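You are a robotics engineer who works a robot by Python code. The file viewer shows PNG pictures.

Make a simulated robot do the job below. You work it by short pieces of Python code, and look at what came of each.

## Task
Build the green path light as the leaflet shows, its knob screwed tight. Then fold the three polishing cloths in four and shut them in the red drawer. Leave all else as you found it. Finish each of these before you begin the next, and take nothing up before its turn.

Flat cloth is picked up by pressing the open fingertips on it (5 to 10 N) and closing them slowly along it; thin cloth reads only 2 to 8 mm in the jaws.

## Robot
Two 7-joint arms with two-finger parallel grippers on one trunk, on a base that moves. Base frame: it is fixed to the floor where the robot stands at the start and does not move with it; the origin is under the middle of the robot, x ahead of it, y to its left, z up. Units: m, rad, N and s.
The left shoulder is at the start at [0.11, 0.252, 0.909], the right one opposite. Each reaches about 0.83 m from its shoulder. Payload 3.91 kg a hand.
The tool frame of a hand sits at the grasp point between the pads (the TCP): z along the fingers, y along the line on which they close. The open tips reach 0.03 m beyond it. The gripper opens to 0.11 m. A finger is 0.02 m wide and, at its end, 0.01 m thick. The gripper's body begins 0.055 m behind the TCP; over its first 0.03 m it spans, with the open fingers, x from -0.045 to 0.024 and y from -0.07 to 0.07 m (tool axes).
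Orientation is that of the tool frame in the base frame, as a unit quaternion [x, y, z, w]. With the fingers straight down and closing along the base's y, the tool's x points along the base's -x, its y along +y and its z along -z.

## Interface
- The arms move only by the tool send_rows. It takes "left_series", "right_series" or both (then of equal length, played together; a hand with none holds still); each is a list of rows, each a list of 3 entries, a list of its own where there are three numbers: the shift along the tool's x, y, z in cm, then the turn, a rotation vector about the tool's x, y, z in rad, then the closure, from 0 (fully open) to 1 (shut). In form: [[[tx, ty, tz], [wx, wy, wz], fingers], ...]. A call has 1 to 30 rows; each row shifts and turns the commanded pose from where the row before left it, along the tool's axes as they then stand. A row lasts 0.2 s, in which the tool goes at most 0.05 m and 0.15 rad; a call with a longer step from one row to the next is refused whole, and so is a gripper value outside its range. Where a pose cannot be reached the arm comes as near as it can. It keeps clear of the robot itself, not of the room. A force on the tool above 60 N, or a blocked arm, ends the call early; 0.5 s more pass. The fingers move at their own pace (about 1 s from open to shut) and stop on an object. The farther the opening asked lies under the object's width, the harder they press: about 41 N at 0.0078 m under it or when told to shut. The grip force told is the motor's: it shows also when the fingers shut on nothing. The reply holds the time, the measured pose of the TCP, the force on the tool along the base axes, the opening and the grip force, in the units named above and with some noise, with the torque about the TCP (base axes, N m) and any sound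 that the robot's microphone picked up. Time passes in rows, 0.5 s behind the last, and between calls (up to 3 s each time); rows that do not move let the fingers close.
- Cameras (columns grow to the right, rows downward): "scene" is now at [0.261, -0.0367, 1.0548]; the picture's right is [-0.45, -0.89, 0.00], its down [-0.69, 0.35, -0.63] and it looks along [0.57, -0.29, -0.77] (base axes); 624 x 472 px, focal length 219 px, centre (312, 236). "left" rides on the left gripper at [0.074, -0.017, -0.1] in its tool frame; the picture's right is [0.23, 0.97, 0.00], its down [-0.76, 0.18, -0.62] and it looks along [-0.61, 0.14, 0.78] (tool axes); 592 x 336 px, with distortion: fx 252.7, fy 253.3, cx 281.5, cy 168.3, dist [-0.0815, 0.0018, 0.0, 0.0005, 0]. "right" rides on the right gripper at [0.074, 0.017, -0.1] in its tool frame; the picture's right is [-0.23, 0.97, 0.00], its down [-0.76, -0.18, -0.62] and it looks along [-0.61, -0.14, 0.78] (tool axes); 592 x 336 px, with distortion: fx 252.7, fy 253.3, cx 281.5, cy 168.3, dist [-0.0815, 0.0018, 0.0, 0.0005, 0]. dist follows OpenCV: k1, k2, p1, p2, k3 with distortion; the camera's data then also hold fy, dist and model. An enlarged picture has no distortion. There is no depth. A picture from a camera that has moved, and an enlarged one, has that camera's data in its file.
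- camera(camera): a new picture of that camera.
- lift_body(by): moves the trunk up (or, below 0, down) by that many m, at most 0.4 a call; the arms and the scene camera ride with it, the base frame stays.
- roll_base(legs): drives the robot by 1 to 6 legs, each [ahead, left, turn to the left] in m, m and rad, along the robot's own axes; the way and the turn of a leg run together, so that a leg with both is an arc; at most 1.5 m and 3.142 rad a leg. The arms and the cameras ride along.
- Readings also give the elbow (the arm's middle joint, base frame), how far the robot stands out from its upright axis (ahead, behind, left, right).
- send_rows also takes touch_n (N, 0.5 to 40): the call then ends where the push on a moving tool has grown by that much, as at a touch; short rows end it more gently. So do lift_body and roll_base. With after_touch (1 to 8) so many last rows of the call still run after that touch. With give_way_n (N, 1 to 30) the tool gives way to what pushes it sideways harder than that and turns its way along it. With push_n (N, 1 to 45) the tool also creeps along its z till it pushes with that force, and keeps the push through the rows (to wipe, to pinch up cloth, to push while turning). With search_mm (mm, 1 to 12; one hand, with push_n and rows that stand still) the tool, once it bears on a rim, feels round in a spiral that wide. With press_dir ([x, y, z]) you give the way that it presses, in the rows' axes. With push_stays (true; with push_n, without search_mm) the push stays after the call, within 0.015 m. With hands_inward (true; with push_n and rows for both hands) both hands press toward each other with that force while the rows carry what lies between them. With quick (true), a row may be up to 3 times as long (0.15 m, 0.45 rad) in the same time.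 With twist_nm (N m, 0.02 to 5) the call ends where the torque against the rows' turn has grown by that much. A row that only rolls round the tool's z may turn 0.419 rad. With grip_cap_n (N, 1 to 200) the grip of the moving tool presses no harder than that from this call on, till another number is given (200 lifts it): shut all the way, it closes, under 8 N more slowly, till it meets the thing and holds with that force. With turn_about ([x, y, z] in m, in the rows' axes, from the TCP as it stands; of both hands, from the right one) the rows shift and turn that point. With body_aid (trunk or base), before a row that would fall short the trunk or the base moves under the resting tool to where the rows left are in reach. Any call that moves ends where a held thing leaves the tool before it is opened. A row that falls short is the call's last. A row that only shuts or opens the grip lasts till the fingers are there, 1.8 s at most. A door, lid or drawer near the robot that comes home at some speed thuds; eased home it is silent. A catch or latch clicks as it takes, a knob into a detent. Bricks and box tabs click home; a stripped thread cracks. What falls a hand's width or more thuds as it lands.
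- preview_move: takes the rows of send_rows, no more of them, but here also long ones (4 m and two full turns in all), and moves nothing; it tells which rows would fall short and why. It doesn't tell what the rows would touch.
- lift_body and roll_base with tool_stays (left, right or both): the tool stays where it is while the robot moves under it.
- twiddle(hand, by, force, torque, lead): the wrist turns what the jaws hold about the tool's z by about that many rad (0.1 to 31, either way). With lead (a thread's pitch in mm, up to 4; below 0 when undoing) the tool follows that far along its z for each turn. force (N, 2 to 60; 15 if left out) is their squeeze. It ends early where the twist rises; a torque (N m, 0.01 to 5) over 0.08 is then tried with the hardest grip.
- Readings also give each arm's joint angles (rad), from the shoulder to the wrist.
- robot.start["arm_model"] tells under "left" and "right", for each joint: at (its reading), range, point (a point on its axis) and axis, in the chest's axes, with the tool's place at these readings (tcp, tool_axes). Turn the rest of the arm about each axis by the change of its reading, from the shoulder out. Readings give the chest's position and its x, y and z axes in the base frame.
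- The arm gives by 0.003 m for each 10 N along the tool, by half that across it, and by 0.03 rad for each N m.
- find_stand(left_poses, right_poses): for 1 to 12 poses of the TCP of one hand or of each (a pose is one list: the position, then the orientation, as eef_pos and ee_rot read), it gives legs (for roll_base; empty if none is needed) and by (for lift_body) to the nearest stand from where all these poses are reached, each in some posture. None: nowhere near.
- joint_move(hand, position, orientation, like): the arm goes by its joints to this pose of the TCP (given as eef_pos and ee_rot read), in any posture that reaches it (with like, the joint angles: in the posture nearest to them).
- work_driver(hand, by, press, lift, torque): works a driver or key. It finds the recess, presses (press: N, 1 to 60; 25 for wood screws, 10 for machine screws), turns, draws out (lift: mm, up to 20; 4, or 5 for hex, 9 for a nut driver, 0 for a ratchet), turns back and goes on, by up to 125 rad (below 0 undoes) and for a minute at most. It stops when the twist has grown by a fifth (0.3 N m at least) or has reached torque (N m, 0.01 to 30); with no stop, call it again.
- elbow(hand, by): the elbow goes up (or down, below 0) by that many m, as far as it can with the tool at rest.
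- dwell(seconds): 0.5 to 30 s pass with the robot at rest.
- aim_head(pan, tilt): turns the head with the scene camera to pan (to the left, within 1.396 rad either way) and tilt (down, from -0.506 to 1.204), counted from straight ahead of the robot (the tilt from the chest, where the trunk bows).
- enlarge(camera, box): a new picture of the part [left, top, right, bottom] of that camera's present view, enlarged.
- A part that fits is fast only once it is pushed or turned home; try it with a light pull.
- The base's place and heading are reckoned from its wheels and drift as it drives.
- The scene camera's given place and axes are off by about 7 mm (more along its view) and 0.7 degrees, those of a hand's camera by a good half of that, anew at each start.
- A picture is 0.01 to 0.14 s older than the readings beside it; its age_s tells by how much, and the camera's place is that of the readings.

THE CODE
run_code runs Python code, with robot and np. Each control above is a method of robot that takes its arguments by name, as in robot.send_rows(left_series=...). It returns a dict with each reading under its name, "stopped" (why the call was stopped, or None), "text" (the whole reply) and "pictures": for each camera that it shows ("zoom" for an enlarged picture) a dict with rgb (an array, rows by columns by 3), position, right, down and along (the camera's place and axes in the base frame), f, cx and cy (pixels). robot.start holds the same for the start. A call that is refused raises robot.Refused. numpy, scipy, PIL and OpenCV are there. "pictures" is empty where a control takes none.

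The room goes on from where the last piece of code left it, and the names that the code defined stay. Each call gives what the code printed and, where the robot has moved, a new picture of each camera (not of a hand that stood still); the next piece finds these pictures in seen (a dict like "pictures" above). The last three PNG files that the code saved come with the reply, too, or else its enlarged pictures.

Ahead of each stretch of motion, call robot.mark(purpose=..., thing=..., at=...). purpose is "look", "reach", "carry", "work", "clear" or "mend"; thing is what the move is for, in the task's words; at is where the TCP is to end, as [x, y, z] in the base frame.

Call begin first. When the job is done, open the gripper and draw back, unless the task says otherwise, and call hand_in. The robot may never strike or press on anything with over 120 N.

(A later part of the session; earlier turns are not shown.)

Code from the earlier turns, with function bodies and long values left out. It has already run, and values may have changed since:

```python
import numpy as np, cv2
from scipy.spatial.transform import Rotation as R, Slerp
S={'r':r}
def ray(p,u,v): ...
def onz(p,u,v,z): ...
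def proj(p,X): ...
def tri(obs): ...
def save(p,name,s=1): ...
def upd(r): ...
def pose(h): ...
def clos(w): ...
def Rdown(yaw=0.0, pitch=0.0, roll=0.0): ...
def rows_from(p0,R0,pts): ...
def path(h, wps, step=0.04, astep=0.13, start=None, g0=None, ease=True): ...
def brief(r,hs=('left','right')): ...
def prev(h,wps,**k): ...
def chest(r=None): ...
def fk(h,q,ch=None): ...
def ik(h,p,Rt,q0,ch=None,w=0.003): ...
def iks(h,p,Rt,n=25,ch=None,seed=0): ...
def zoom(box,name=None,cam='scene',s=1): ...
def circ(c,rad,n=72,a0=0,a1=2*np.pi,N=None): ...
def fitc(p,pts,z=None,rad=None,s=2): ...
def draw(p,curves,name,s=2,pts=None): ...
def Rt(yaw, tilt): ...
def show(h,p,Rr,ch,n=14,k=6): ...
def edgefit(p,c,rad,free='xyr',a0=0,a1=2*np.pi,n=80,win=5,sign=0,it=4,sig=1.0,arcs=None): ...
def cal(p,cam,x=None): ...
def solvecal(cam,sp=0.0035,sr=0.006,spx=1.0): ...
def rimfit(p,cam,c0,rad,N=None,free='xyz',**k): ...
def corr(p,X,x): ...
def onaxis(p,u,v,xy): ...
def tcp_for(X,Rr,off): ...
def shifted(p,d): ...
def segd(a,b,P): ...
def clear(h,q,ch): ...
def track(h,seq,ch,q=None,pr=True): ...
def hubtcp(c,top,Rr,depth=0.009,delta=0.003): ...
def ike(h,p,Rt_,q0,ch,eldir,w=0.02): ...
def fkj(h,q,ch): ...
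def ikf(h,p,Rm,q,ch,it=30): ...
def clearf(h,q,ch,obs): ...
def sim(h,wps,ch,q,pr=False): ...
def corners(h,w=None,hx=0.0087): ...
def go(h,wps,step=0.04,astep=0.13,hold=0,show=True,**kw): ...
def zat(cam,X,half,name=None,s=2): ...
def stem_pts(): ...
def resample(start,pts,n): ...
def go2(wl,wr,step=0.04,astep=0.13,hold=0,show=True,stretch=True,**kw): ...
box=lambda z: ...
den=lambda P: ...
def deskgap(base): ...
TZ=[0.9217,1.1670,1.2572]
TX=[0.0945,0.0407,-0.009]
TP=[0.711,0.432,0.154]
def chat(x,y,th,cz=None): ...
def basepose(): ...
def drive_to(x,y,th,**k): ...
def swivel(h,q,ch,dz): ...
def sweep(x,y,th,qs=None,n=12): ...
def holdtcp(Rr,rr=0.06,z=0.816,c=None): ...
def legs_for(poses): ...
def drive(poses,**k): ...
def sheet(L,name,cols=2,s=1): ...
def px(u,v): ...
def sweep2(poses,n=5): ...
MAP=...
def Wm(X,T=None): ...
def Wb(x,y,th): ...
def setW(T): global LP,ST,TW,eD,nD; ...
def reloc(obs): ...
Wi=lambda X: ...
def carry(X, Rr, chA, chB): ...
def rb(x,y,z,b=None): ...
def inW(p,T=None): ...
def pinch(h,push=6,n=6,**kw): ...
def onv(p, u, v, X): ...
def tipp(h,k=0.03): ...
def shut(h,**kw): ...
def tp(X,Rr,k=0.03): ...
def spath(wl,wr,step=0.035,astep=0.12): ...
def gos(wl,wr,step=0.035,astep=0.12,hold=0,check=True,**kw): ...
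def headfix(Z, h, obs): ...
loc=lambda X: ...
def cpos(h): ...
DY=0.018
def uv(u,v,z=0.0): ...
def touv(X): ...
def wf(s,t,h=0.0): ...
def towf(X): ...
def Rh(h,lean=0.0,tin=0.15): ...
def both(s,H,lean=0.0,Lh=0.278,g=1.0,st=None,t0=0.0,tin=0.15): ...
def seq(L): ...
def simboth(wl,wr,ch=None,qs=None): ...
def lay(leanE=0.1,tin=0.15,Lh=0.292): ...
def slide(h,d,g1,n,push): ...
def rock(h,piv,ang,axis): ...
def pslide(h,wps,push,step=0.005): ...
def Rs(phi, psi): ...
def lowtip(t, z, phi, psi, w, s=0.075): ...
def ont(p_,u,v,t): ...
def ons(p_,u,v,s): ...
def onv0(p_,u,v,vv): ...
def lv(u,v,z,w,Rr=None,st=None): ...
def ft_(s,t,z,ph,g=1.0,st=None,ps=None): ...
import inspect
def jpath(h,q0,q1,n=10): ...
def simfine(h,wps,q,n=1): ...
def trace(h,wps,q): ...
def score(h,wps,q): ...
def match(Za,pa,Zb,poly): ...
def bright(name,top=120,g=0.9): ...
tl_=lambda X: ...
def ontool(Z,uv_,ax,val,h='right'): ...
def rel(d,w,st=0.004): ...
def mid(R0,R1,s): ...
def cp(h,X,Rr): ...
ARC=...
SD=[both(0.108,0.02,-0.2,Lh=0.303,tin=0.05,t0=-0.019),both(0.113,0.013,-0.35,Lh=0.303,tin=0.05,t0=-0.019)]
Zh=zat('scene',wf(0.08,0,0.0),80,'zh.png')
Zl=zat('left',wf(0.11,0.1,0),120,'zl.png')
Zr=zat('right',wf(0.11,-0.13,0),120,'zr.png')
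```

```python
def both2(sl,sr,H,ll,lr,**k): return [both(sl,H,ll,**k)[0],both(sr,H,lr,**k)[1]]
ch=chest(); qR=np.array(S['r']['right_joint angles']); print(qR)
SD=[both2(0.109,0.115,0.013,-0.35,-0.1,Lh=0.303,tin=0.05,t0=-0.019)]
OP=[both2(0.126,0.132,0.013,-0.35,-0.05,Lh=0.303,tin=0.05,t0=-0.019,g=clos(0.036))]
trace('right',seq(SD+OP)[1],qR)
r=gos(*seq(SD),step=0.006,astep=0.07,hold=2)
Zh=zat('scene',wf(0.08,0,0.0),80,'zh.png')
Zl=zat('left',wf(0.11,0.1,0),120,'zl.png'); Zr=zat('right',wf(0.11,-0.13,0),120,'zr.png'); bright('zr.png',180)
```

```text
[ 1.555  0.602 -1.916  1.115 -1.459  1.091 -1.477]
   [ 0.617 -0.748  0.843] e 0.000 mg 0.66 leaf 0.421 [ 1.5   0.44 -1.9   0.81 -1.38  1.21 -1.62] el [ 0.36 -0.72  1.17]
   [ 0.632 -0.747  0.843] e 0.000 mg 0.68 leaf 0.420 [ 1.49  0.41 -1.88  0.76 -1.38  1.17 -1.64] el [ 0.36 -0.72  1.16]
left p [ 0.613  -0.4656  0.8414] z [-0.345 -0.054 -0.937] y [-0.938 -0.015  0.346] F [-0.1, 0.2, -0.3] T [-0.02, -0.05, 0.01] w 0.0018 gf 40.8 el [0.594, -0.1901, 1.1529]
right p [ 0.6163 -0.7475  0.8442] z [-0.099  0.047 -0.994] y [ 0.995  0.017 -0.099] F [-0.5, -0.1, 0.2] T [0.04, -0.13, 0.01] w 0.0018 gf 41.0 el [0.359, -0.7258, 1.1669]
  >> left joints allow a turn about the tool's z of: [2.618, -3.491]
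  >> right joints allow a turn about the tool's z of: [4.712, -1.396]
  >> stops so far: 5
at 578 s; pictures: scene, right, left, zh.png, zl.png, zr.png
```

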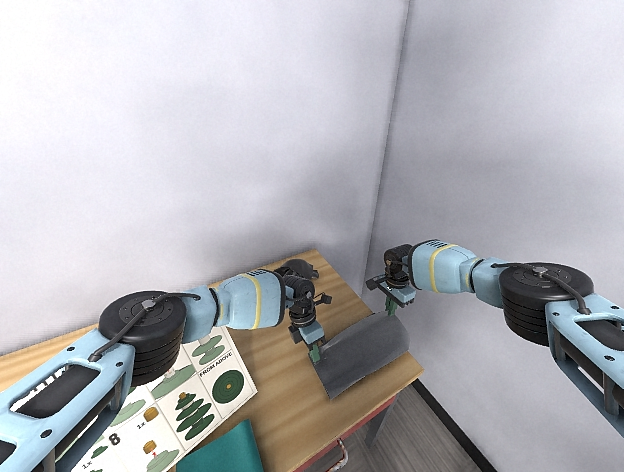

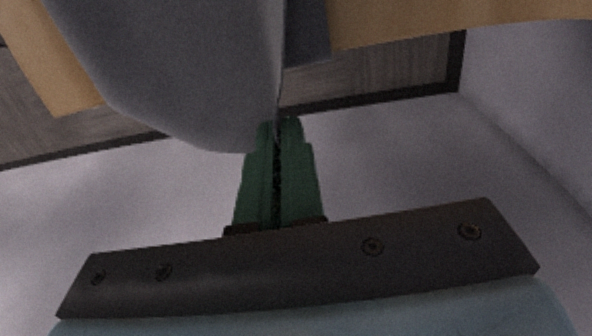

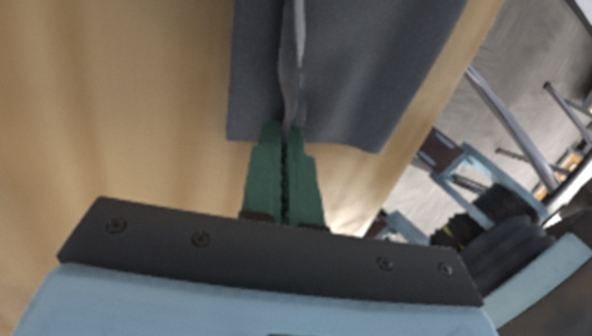

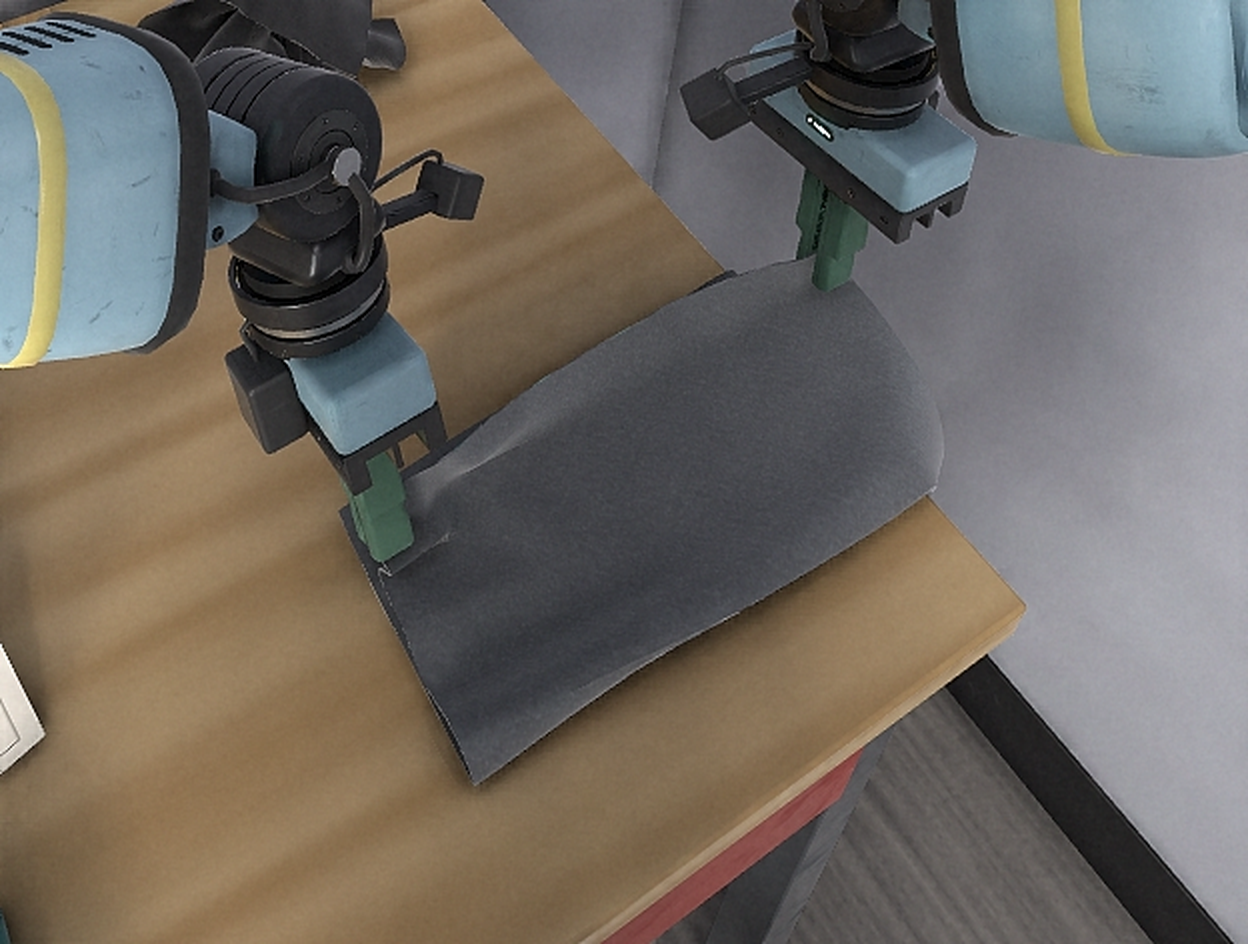

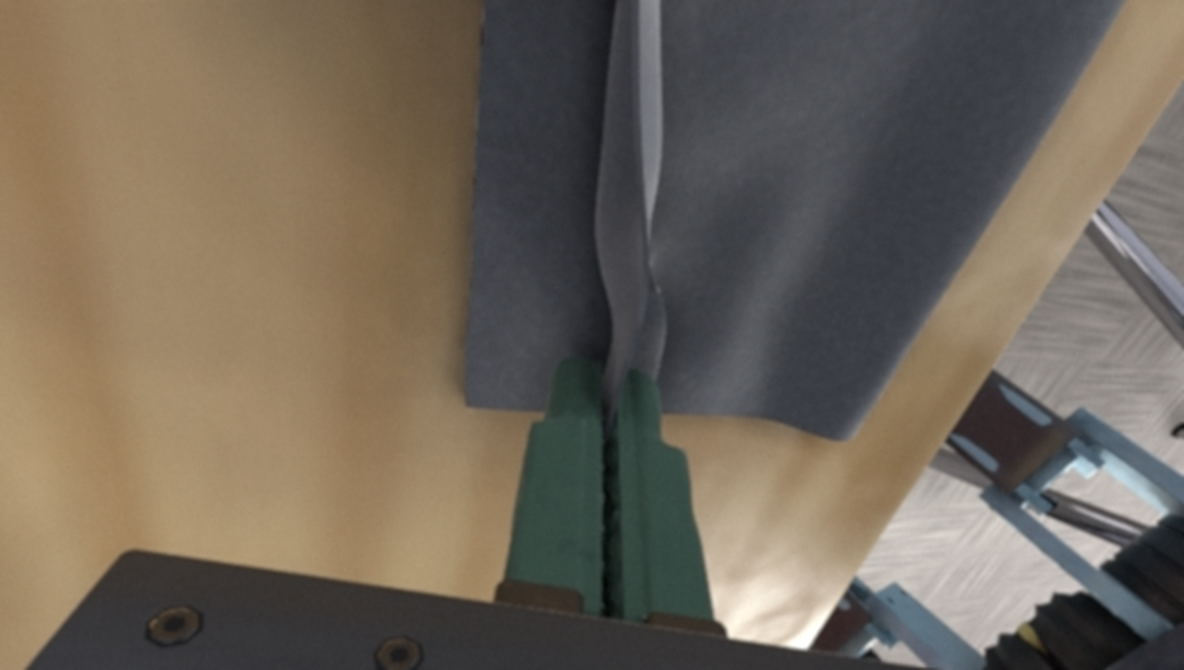

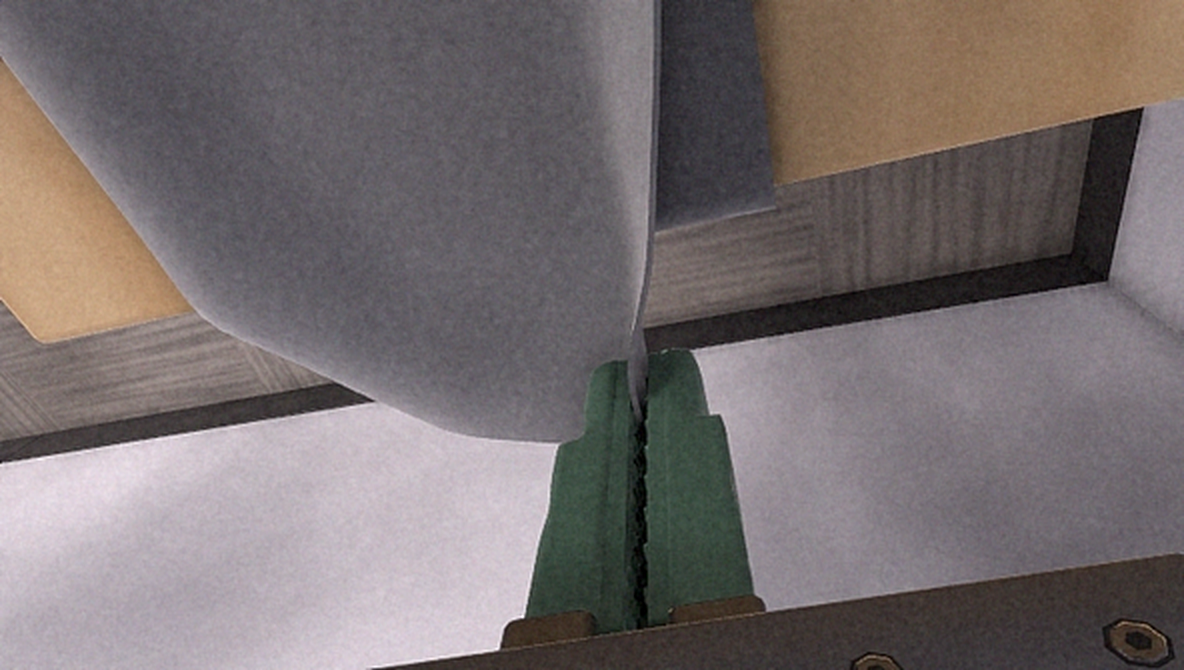

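```python
OP=[both2(0.127,0.133,0.013,-0.35,-0.05,Lh=0.303,tin=0.05,t0=-0.019,g=clos(0.036),st=0.005),
    both2(0.136,0.142,0.024,-0.3,0.05,Lh=0.303,tin=0.05,t0=-0.019,g=clos(0.04),st=0.006),
    both2(0.138,0.138,0.085,-0.1,0.15,Lh=0.315,tin=0.05,t0=-0.019,g=clos(0.05),st=0.02)]
robot.mark(purpose='clear',thing='grey polishing cloth',at=OP[-1][1][0].tolist())
r=gos(*seq(OP),hold=3)
Zh=zat('scene',wf(0.07,0,0.0),70,'zh.png')
Zl=cal(robot.camera(camera='left')['pictures']['left'],'left'); Zr=cal(robot.camera(camera='right')['pictures']['right'],'right'); save(Zl,'zl.png',2); save(Zr,'zr.png',2); bright('zr.png',180)
```

```text
left p [ 0.6347 -0.4588  0.9152] z [-0.098 -0.049 -0.994] y [-0.995 -0.02   0.099] F [-0.1, 0.2, -0.4] T [-0.03, -0.01, 0.01] w 0.051 gf 0.1 el [0.6189, -0.1719, 1.2341]
right p [ 0.633  -0.7539  0.9146] z [ 0.146  0.058 -0.988] y [0.989 0.016 0.147] F [-0.4, -0.2, 0.1] T [0.03, -0.08, 0.01] w 0.0501 gf 0.1 el [0.3182, -0.773, 1.214]
  >> left joints allow a turn about the tool's z of: [2.967, -3.316]
  >> right joints allow a turn about the tool's z of: [4.538, -1.396]
  >> stops so far: 5
at 580 s; pictures: scene, right, left, zh.png, zl.png, zr.png
```

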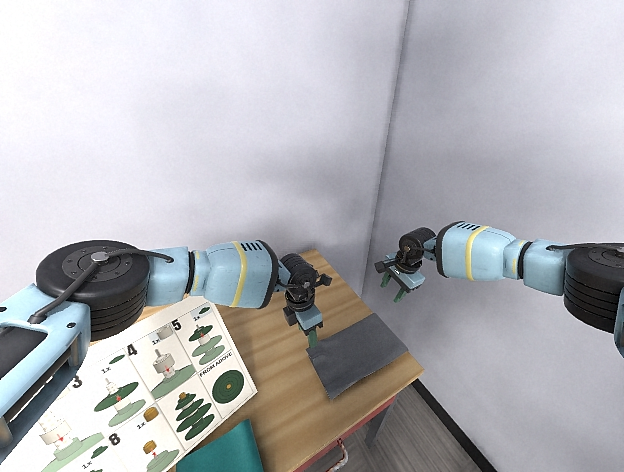

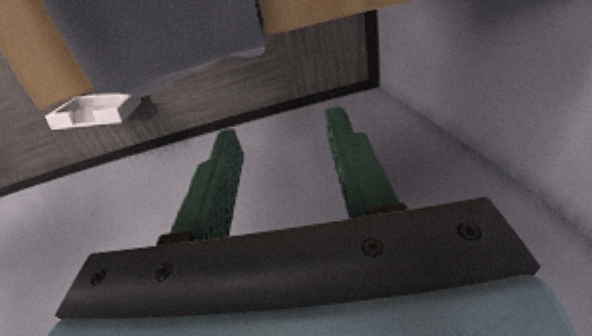

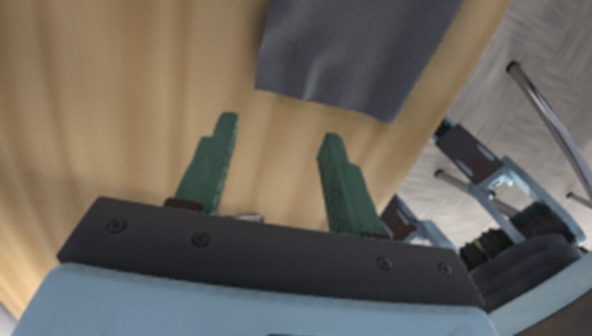

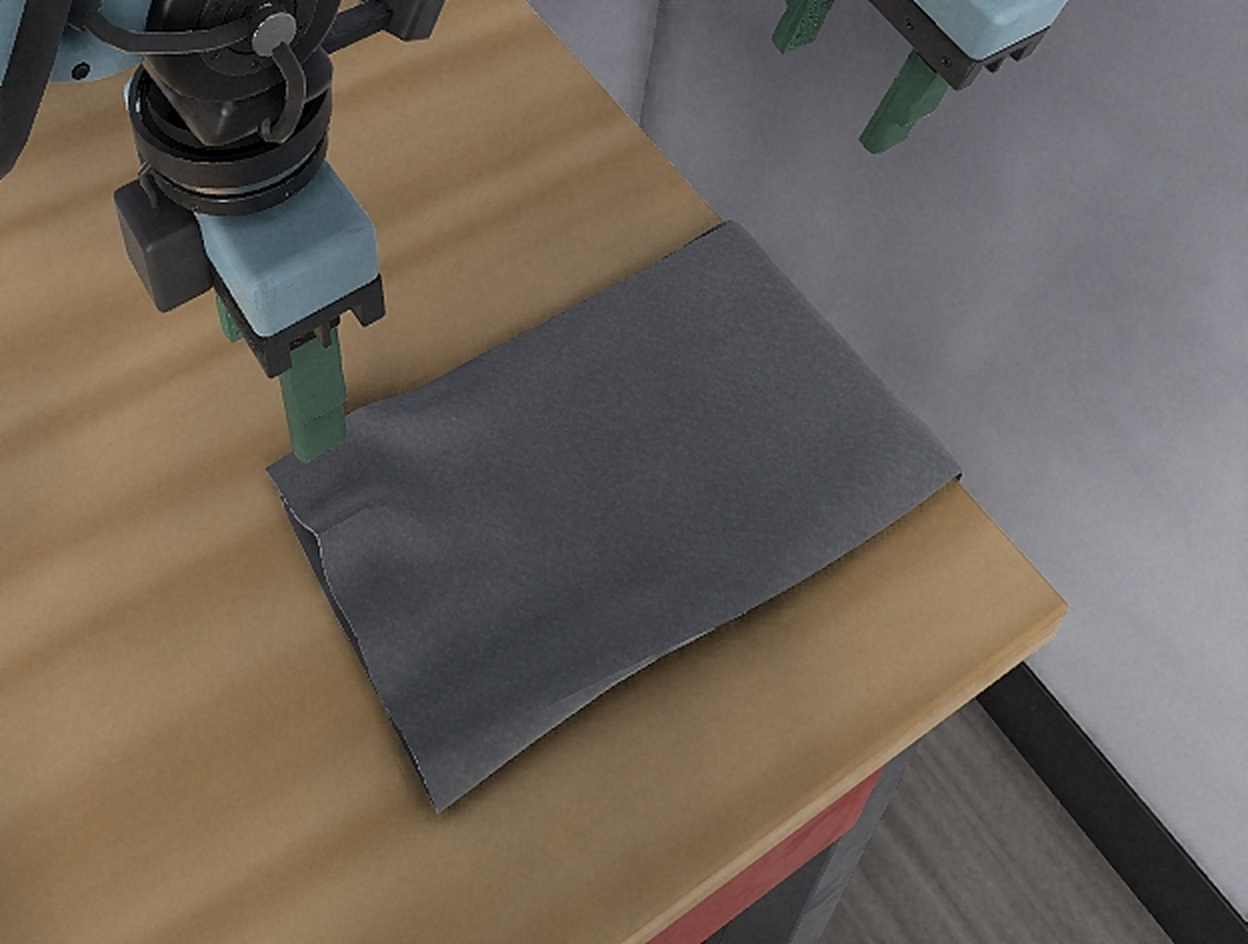

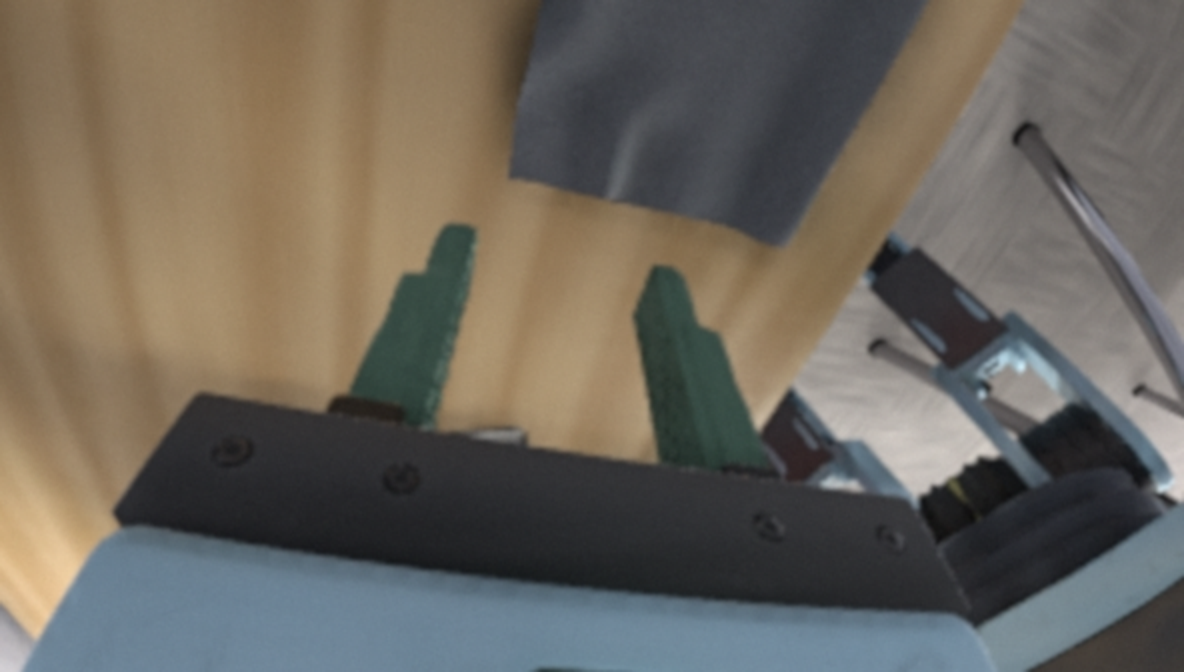

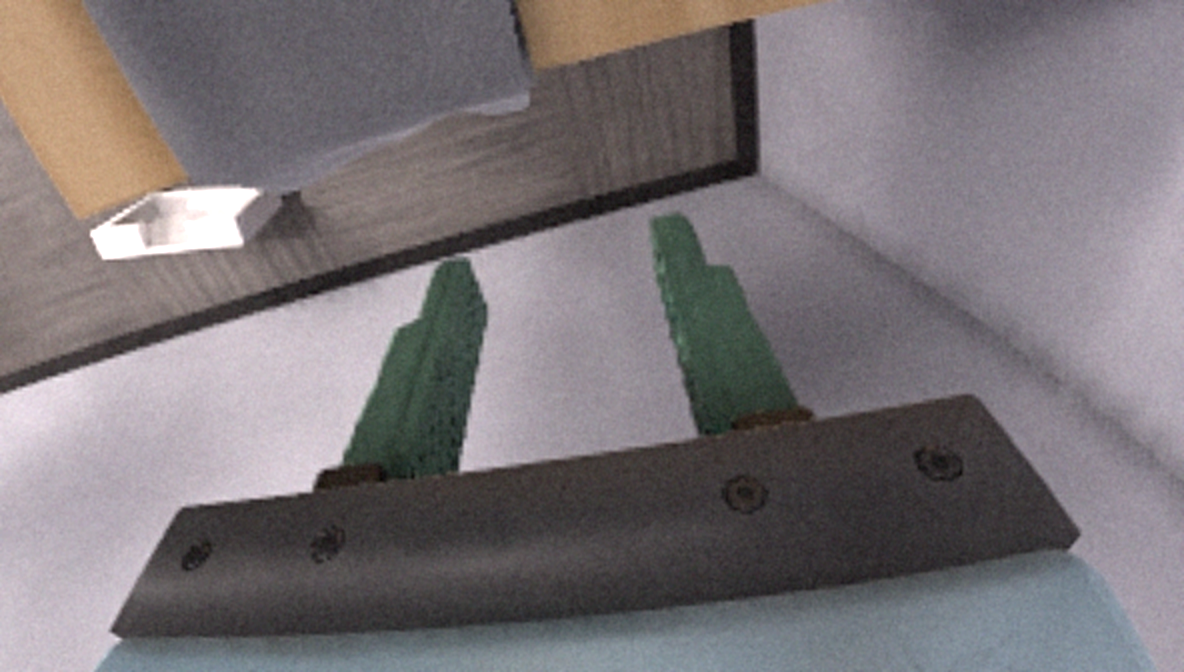

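```python
for nm,Z,pts in (('left',Zl,((510,177),(540,2),(785,246),(920,2))),('right',Zr,((533,70),(187,183),(85,2))),('head',Zh,((266,467),(440,811),(953,482),(720,222),(480,355)))):
    print(nm,[towf(onz(Z,*px(*a),0.803))[:2].round(3).tolist() for a in pts])
psi=0.5; RS=Rs(1.25,psi); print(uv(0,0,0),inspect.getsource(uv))
ch=chest(); qL=np.array(S['r']['left_joint angles']); qR=np.array(S['r']['right_joint angles'])
U=0.055+0.071
wr_=[lv(U+0.02,-0.075,0.04,0.065,Rs(0.7,0.35)),lv(U,-0.05,-0.045,0.075)]
RLw=Rt(-1.3,0.5); wl=[(tp(uv(0.15,0.36,0.2),Rt(-1.45,0.25)),Rt(-1.45,0.25),clos(.04)),(tp(uv(0.15,0.48,0.36),RLw),RLw,clos(.04))]
trace('left',wl,qL); q=trace('right',wr_,qR)
AR=[(-0.135,0.03,1.0),(-0.105,0.075,0.8),(-0.06,0.108,0.5),(-0.01,0.118,0.2),(0.04,0.105,-0.1),(0.08,0.075,-0.35),(0.103,0.045,-0.5),(0.113,0.021,-0.55)]
trace('right',[ft_(0.071,*a) for a in AR],q);
```

```text
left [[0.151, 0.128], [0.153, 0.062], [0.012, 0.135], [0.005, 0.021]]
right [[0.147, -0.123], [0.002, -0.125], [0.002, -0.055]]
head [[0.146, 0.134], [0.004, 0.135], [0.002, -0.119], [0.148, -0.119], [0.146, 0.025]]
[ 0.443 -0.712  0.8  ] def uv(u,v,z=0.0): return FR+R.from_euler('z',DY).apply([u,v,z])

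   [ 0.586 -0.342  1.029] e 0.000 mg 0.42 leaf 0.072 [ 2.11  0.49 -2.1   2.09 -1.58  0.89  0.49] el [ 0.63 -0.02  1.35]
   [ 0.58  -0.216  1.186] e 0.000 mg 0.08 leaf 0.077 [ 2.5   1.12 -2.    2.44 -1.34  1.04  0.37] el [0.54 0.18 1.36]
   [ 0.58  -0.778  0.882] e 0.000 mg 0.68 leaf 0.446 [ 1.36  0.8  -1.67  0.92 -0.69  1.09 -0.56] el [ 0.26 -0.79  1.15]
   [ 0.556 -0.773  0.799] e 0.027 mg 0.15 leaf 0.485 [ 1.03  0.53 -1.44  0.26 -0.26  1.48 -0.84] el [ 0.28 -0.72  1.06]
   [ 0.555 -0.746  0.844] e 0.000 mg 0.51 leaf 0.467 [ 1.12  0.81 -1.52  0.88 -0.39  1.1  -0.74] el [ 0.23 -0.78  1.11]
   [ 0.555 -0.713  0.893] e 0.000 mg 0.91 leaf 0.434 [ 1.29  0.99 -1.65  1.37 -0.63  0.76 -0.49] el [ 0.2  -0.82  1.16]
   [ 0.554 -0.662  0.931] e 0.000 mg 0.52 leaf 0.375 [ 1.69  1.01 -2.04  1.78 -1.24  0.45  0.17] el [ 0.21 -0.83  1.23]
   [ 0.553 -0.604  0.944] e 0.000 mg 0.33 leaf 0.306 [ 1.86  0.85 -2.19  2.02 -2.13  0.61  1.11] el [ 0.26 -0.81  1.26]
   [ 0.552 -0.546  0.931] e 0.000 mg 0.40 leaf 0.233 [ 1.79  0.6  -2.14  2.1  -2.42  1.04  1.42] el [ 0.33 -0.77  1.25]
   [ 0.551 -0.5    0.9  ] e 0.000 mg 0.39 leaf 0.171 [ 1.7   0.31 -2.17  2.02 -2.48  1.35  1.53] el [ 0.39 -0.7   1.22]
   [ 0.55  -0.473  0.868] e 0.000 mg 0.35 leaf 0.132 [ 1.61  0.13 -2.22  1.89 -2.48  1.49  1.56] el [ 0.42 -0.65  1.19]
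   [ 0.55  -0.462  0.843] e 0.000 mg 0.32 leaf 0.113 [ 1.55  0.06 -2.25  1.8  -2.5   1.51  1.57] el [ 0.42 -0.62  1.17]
at 580 s; pictures: none, as the robot has not moved
```

```python
for ps,ph,U_ in ((0.65,1.2,0.126),(0.7,1.15,0.126),(0.6,1.15,0.12)):
    print(ps,ph); trace('right',[lv(U_+0.02,-0.075,0.04,0.065,Rs(0.7,0.35)),lv(U_,-0.05,-0.045,0.075,Rs(ph,ps)),lv(U_,-0.006,-0.048,0.075,Rs(ph,ps))],qR)
```

```text
0.65 1.2
   [ 0.58  -0.778  0.882] e 0.000 mg 0.68 leaf 0.446 [ 1.36  0.8  -1.67  0.92 -0.69  1.09 -0.56] el [ 0.26 -0.79  1.15]
   [ 0.552 -0.769  0.799] e 0.007 mg 0.15 leaf 0.484 [ 0.98  0.55 -1.36  0.29 -0.24  1.41 -0.89] el [ 0.27 -0.72  1.05]
   [ 0.551 -0.725  0.796] e 0.000 mg 0.44 leaf 0.445 [ 0.92  0.66 -1.35  0.65 -0.23  1.2  -0.87] el [ 0.24 -0.75  1.05]
0.7 1.15
   [ 0.58  -0.778  0.882] e 0.000 mg 0.68 leaf 0.446 [ 1.36  0.8  -1.67  0.92 -0.69  1.09 -0.56] el [ 0.26 -0.79  1.15]
   [ 0.551 -0.766  0.799] e 0.000 mg 0.43 leaf 0.480 [ 0.95  0.62 -1.35  0.46 -0.22  1.28 -0.91] el [ 0.25 -0.74  1.05]
   [ 0.55  -0.722  0.796] e 0.000 mg 0.58 leaf 0.437 [ 0.89  0.73 -1.35  0.81 -0.21  1.05 -0.9 ] el [ 0.22 -0.76  1.05]
0.6 1.15
   [ 0.574 -0.778  0.882] e 0.000 mg 0.68 leaf 0.446 [ 1.36  0.82 -1.68  0.95 -0.69  1.08 -0.56] el [ 0.25 -0.8   1.16]
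   [ 0.547 -0.767  0.799] e 0.003 mg 0.11 leaf 0.484 [ 1.02  0.48 -1.41  0.14 -0.27  1.5  -0.92] el [ 0.29 -0.71  1.05]
   [ 0.546 -0.723  0.796] e 0.015 mg 0.11 leaf 0.452 [ 1.    0.43 -1.42  0.14 -0.25  1.51 -0.94] el [ 0.3  -0.69  1.04]
at 580 s; pictures: none, as the robot has not moved
```

```python
print(np.round(TZ,3),np.round(TX,3),np.round(TP,3)); print(S['r']['robot x, y, heading'],S['r']['chest position'])
bx,by,bt=S['r']['robot x, y, heading']; ch0=chest()
for dz in (0.08,0.14):
    c1=chat(bx,by,bt,ch0[0][2]-dz); c0=chat(bx,by,bt,ch0[0][2]); ch=(ch0[0]+c1[0]-c0[0],c1[1]@c0[1].T@ch0[1]); print(dz,ch[0].round(3))
    q=trace('right',[lv(U+0.02,-0.075,0.04,0.065,Rs(0.7,0.35)),lv(U,-0.05,-0.045,0.075),lv(U,-0.006,-0.048,0.075)],qR)
    q=trace('right',[ft_(0.071,*a) for a in AR[1::2]],q)
    for tl in (0.6,0.75): Rr=Rt(0.0,tl); trace('right',[(tp(uv(0.3,0.15,0.1),Rr),Rr,1),(tp(uv(0.44,0.122,0.01),Rr),Rr,1)],qR)
ch=ch0
```

```text
[0.922 1.167 1.257] [ 0.094  0.041 -0.009] [0.711 0.432 0.154]
[0.2071, -0.2604, -0.389] [0.2006, -0.2627, 1.254]
0.08 [ 0.241 -0.279  1.174]
   [ 0.58  -0.778  0.882] e 0.000 mg 0.68 leaf 0.402 [ 1.77  1.06 -1.7   1.36 -0.79  1.04 -0.32] el [ 0.23 -0.84  1.12]
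   [ 0.556 -0.773  0.799] e 0.000 mg 0.70 leaf 0.485 [ 1.34  0.9  -1.51  0.91 -0.21  1.31 -0.72] el [ 0.24 -0.81  1.03]
   [ 0.555 -0.729  0.796] e 0.000 mg 0.76 leaf 0.457 [ 1.31  0.95 -1.51  1.13 -0.21  1.14 -0.71] el [ 0.23 -0.82  1.03]
   [ 0.555 -0.713  0.893] e 0.000 mg 0.79 leaf 0.434 [ 1.71  1.21 -1.69  1.72 -0.76  0.73 -0.24] el [ 0.18 -0.85  1.12]
   [ 0.553 -0.604  0.944] e 0.000 mg 0.25 leaf 0.306 [ 2.1   1.03 -1.91  2.26 -1.99  0.89  1.02] el [ 0.24 -0.84  1.18]
   [ 0.551 -0.5    0.9  ] e 0.000 mg 0.18 leaf 0.171 [ 2.02  0.38 -2.    2.28 -2.34  1.57  1.52] el [ 0.42 -0.73  1.16]
   [ 0.55  -0.462  0.843] e 0.000 mg 0.27 leaf 0.113 [ 1.9   0.11 -2.11  2.09 -2.39  1.74  1.6 ] el [ 0.47 -0.65  1.12]
   [ 0.723 -0.557  0.925] e 0.000 mg 0.67 leaf 0.195 [ 1.92  0.51 -1.73  1.73 -2.18  1.03  1.03] el [ 0.39 -0.76  1.14]
   [ 0.864 -0.582  0.835] e 0.000 mg 0.47 leaf 0.197 [ 1.73  0.07 -1.69  0.71 -1.88  0.72  0.41] el [ 0.46 -0.63  1.08]
   [ 0.72  -0.557  0.922] e 0.000 mg 0.42 leaf 0.194 [ 1.78  0.57 -1.62  1.82 -2.44  1.03  1.1 ] el [ 0.37 -0.77  1.1 ]
   [ 0.86  -0.582  0.832] e 0.000 mg 0.42 leaf 0.194 [ 1.68  0.17 -1.65  0.89 -2.18  0.62  0.66] el [ 0.45 -0.66  1.06]
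0.14 [ 0.256 -0.285  1.114]
   [ 0.58  -0.778  0.882] e 0.000 mg 0.68 leaf 0.398 [ 1.96  1.15 -1.68  1.5  -0.83  1.1  -0.19] el [ 0.22 -0.86  1.08]
   [ 0.556 -0.773  0.799] e 0.000 mg 0.81 leaf 0.485 [ 1.52  1.08 -1.56  1.21 -0.2   1.2  -0.63] el [ 0.22 -0.84  1.01]
   [ 0.555 -0.729  0.796] e 0.000 mg 0.86 leaf 0.457 [ 1.5   1.11 -1.56  1.39 -0.21  1.05 -0.62] el [ 0.21 -0.84  1.01]
   [ 0.555 -0.713  0.893] e 0.000 mg 0.66 leaf 0.434 [ 1.92  1.3  -1.67  1.85 -0.82  0.8  -0.07] el [ 0.17 -0.86  1.08]
   [ 0.553 -0.604  0.944] e 0.000 mg 0.18 leaf 0.306 [ 2.26  1.08 -1.77  2.34 -1.82  1.02  0.99] el [ 0.24 -0.85  1.13]
   [ 0.551 -0.5    0.9  ] e 0.000 mg 0.10 leaf 0.171 [ 2.24  0.39 -1.9   2.37 -2.16  1.62  1.53] el [ 0.43 -0.74  1.15]
   [ 0.55  -0.462  0.843] e 0.000 mg 0.17 leaf 0.113 [ 2.13  0.1  -2.03  2.22 -2.22  1.78  1.64] el [ 0.48 -0.66  1.11]
   [ 0.723 -0.557  0.925] e 0.000 mg 0.67 leaf 0.195 [ 2.1   0.55 -1.68  1.82 -2.07  1.12  1.03] el [ 0.4  -0.77  1.11]
   [ 0.864 -0.582  0.835] e 0.000 mg 0.59 leaf 0.197 [ 1.92  0.18 -1.68  0.98 -1.93  0.84  0.57] el [ 0.47 -0.68  1.05]
   [ 0.72  -0.557  0.922] e 0.000 mg 0.54 leaf 0.194 [ 1.98  0.6  -1.59  1.92 -2.32  1.12  1.1 ] el [ 0.38 -0.79  1.08]
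   [ 0.86  -0.582  0.832] e 0.000 mg 0.54 leaf 0.194 [ 1.86  0.27 -1.63  1.13 -2.2   0.76  0.75] el [ 0.45 -0.7   1.03]
at 580 s; pictures: none, as the robot has not moved
```

```python
ch=chest(); RLw=Rt(-1.3,0.5)
wl=[(tp(uv(0.17,0.36,0.22),Rt(-1.45,0.25)),Rt(-1.45,0.25),clos(.04)),(tp(uv(0.20,0.43,0.40),RLw),RLw,clos(.04))]
wr_=[lv(U+0.02,-0.07,0.06,0.065,Rs(0.7,0.35)),lv(U,-0.055,0.032,0.075)]
trace('left',wl,qL); trace('right',wr_,qR)
robot.mark(purpose='reach',thing='right end of the grey cloth',at=lv(U,-0.026,0.005,0.014)[0].tolist())
r=gos(wl,wr_,step=0.035,astep=0.13)
if not r['bad']:
    r=upd(robot.lift_body(by=-0.08)); brief(r); print(r['chest position'],r['left_joint angles'],r['right_joint angles'])
    print('low tip',np.round(touv(pose('right')[0]+pose('right')[1].apply([0,r['right_width']/2,0.03])),4))
    Zr=cal(robot.camera(camera='right')['pictures']['right'],'right'); save(Zr,'zr.png',2); bright('zr.png',180)
```

```text
[ 0.606 -0.342  1.049] e 0.000 mg 0.47 leaf 0.067 [ 2.12  0.52 -2.07  2.04 -1.5   0.93  0.39] el [ 0.63 -0.01  1.35]
   [ 0.631 -0.265  1.226] e 0.000 mg 0.34 leaf 0.076 [ 2.43  0.94 -1.9   2.16 -1.24  1.07  0.28] el [0.57 0.13 1.38]
   [ 0.58  -0.773  0.902] e 0.000 mg 0.68 leaf 0.446 [ 1.41  0.84 -1.69  1.01 -0.7   1.07 -0.51] el [ 0.25 -0.8   1.17]
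   [ 0.556 -0.778  0.876] e 0.000 mg 0.32 leaf 0.487 [ 1.13  0.61 -1.46  0.35 -0.27  1.58 -0.73] el [ 0.28 -0.75  1.09]
left p [ 0.6323 -0.2642  1.2263] z [ 0.127 -0.462 -0.878] y [-0.962 -0.272  0.005] F [0.2, 0.4, -0.6] T [-0.08, 0.01, -0.02] w 0.039 gf 0.1 el [0.572, 0.1299, 1.382]
right p [ 0.5559 -0.7785  0.8754] z [ 0.469  0.839 -0.276] y [ 0.004 -0.315 -0.949] F [-0.1, 0.0, 0.2] T [-0.04, -0.01, 0.01] w 0.075 gf 0.2 el [0.2829, -0.7478, 1.087]
  >> left joints allow a turn about the tool's z of: [3.316, -2.967]
  >> right joints allow a turn about the tool's z of: [3.84, -2.269]
  >> stops so far: 5
left p [ 0.6319 -0.2643  1.1476] z [ 0.129 -0.461 -0.878] y [-0.963 -0.269 -0.001] F [-0.3, 0.1, -0.7] T [-0.05, -0.06, 0.02] w 0.039 gf 0.1 el [0.6531, 0.098, 1.181]
right p [ 0.5565 -0.7786  0.7974] z [ 0.466  0.838 -0.283] y [ 0.003 -0.321 -0.947] F [-0.4, -0.1, -0.1] T [-0.01, -0.01, -0.03] w 0.075 gf 0.1 el [0.228, -0.7972, 0.9861]
  >> stops so far: 5
[0.2433, -0.28, 1.1697] [2.014, 0.934, -1.018, 2.292, -1.412, 1.543, 0.487] [1.098, 0.845, -0.942, 0.904, -0.618, 1.389, -0.543]
low tip [ 0.1266 -0.0558 -0.0466]
at 587 s; pictures: scene, right, left, zr.png
```

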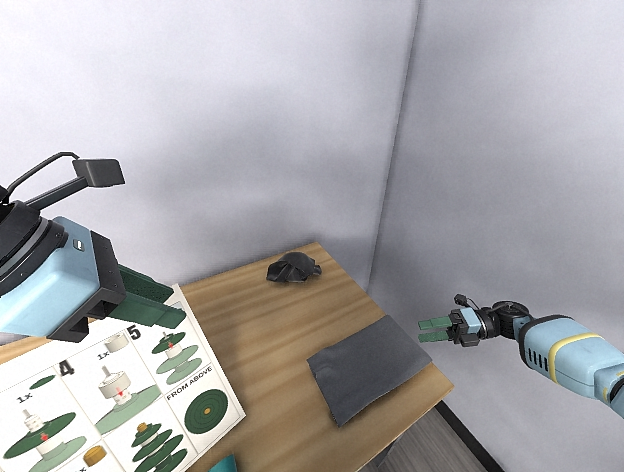

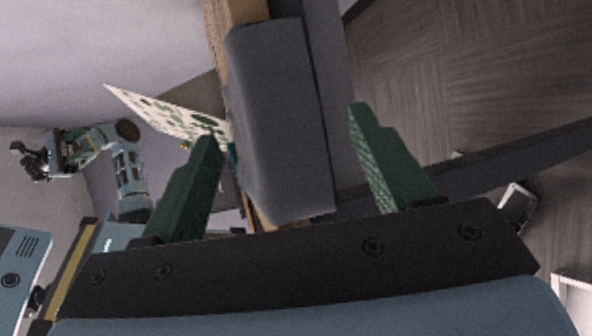

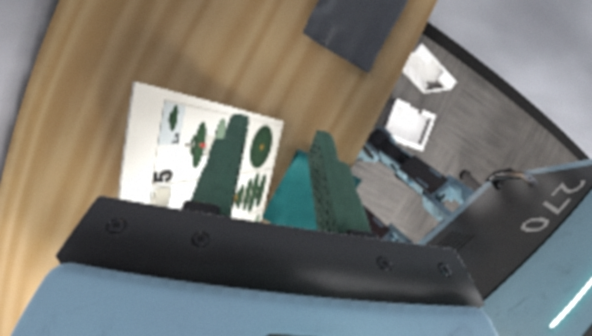

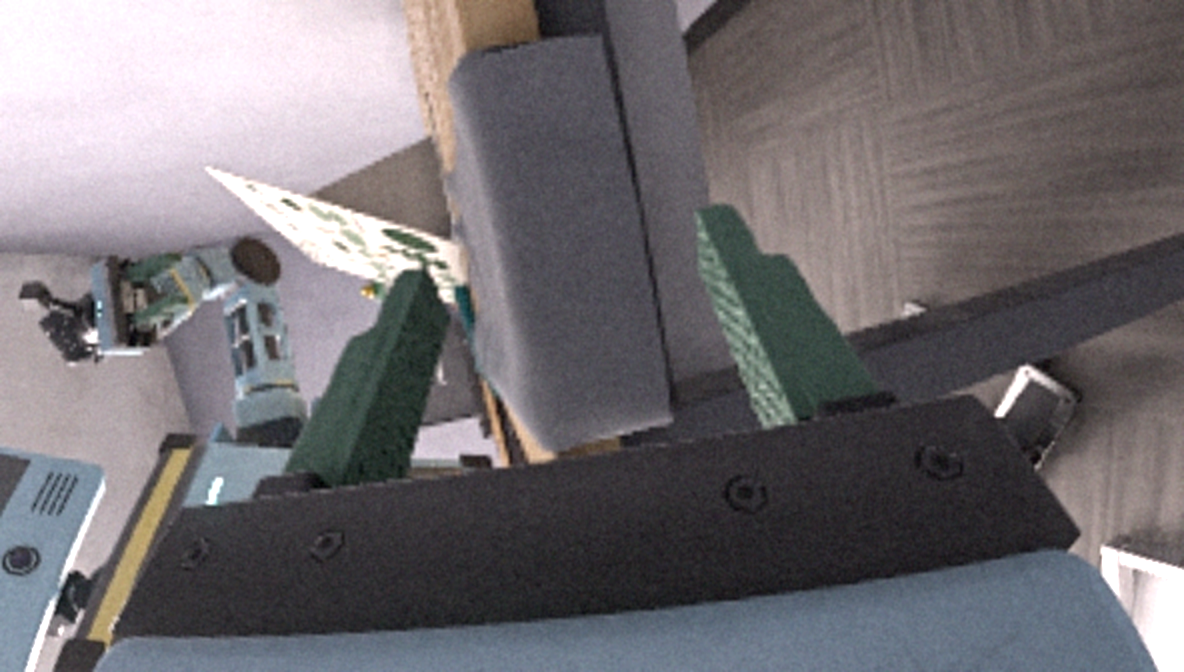

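```python
Zr=zat('right',uv(U,-0.012,-0.02),120,'zr.png'); bright('zr.png',150)
Zr0=cal(robot.camera(camera='right')['pictures']['right'],'right')
def onu(Z,a,u):
    o,d=ray(Z,*px(*a)); o=np.array(touv(o)); d=R.from_euler('z',-DY).apply(d); return (o+d*(u-o[0])/d[0]).round(4)
def onvv(Z,a,v):
    o,d=ray(Z,*px(*a)); o=np.array(touv(o)); d=R.from_euler('z',-DY).apply(d); return (o+d*(v-o[1])/d[1]).round(4)
print('far end',onu(Zr0,(602,37),0.202),onu(Zr0,(540,43),0.202),onu(Zr0,(462,57),0.202))
print('near end',onu(Zr0,(670,422),0.057),onu(Zr0,(552,453),0.057))
for v in (-0.008,-0.014,-0.02): print(v,[onvv(Zr0,a,v).tolist() for a in ((602,37),(640,220),(655,310),(670,422))])
print('desk edge',onvv(Zr0,(455,10),0),onvv(Zr0,(537,10),0))
```

```text
far end [ 0.202  -0.0106 -0.0454] [ 0.202  -0.0115 -0.0231] [ 0.202  -0.0085  0.0033]
near end [ 0.057   0.0011 -0.0492] [0.057  0.0031 0.0003]
-0.008 [[0.203, -0.008, -0.0464], [0.1379, -0.008, -0.0478], [0.1045, -0.008, -0.0474], [0.0606, -0.008, -0.0457]]
-0.014 [[0.2006, -0.014, -0.0441], [0.1377, -0.014, -0.0455], [0.1054, -0.014, -0.0451], [0.063, -0.014, -0.0435]]
-0.02 [[0.1982, -0.02, -0.0418], [0.1375, -0.02, -0.0431], [0.1063, -0.02, -0.0428], [0.0654, -0.02, -0.0412]]
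desk edge [0.2217 0.     0.0015] [ 0.2184  0.     -0.0273]
at 587 s; pictures: zr.png
```

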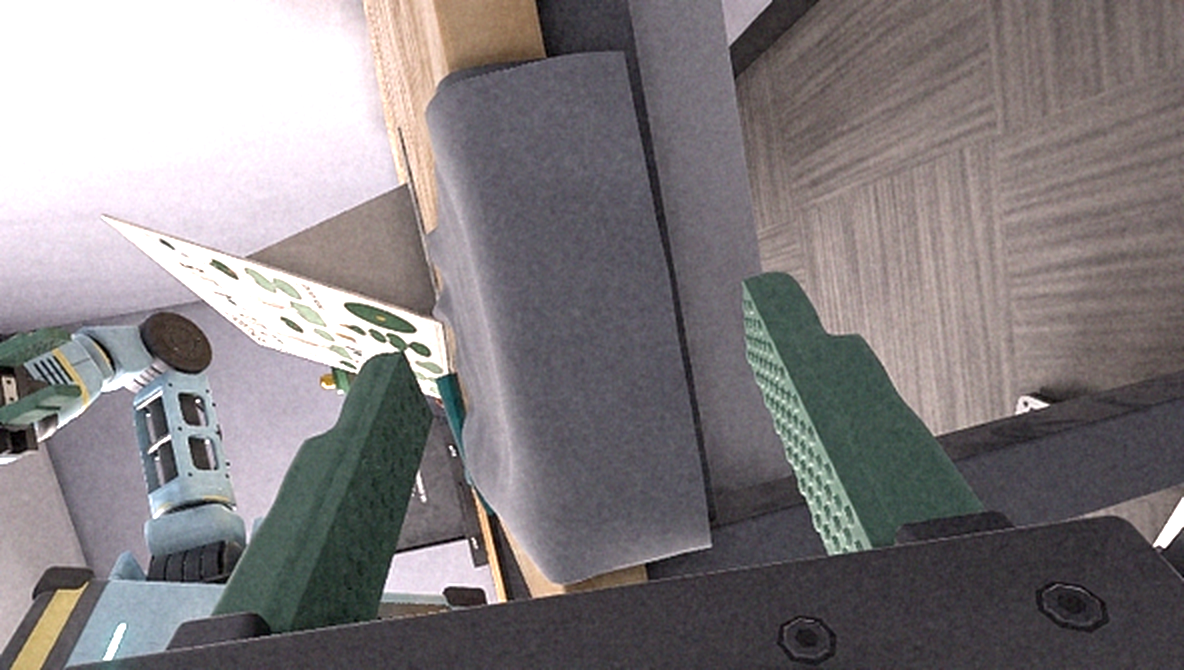

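```python
print(MAP.get('leg'))
PT=[(-0.03,-0.059,0.012),(0.002,-0.059,0.008),(0.002,-0.050,0.004),(-0.012,-0.043,0.005),(-0.024,-0.032,0.005),(-0.032,-0.019,0.005),(-0.035,-0.004,0.005),(-0.034,0.005,0.005)]
W=[lv(U,v,z,max(0.02,(0.024-z)/0.947),st=st) for v,z,st in PT]
r=go('right',W[:2],hold=1); Z1=zat('right',uv(U,-0.012,-0.03),100,'z1.png'); bright('z1.png',150)
F=np.array(r['right_ft_force']); 
if np.linalg.norm(F)<3:
    r=go('right',W[2:],hold=1); Z2=zat('right',tipp('right'),100,'z2.png'); bright('z2.png',150)
    Zh=zat('scene',uv(U,-0.02,0),35,'zh.png')
```

```text
(0.584, -0.628, 0)
right p [ 0.5541 -0.7188  0.7897] z [ 0.466  0.84  -0.276] y [ 0.004 -0.314 -0.949] F [-0.1, 0.0, 0.0] T [-0.01, -0.03, 0.0] w 0.0879 gf 0.1 el [0.1998, -0.7969, 0.9781]
  >> right joints allow a turn about the tool's z of: [3.84, -2.618]
  >> stops so far: 5
right p [ 0.5563 -0.766   0.8228] z [ 0.457  0.846 -0.275] y [ 0.009 -0.314 -0.949] F [-0.5, 0.0, 0.1] T [-0.03, -0.04, -0.05] w 0.0201 gf 0.1 el [0.2109, -0.806, 0.9951]
  >> right joints allow a turn about the tool's z of: [3.84, -2.618]
  >> stops so far: 5
at 592 s; pictures: scene, right, z1.png, z2.png, zh.png
```

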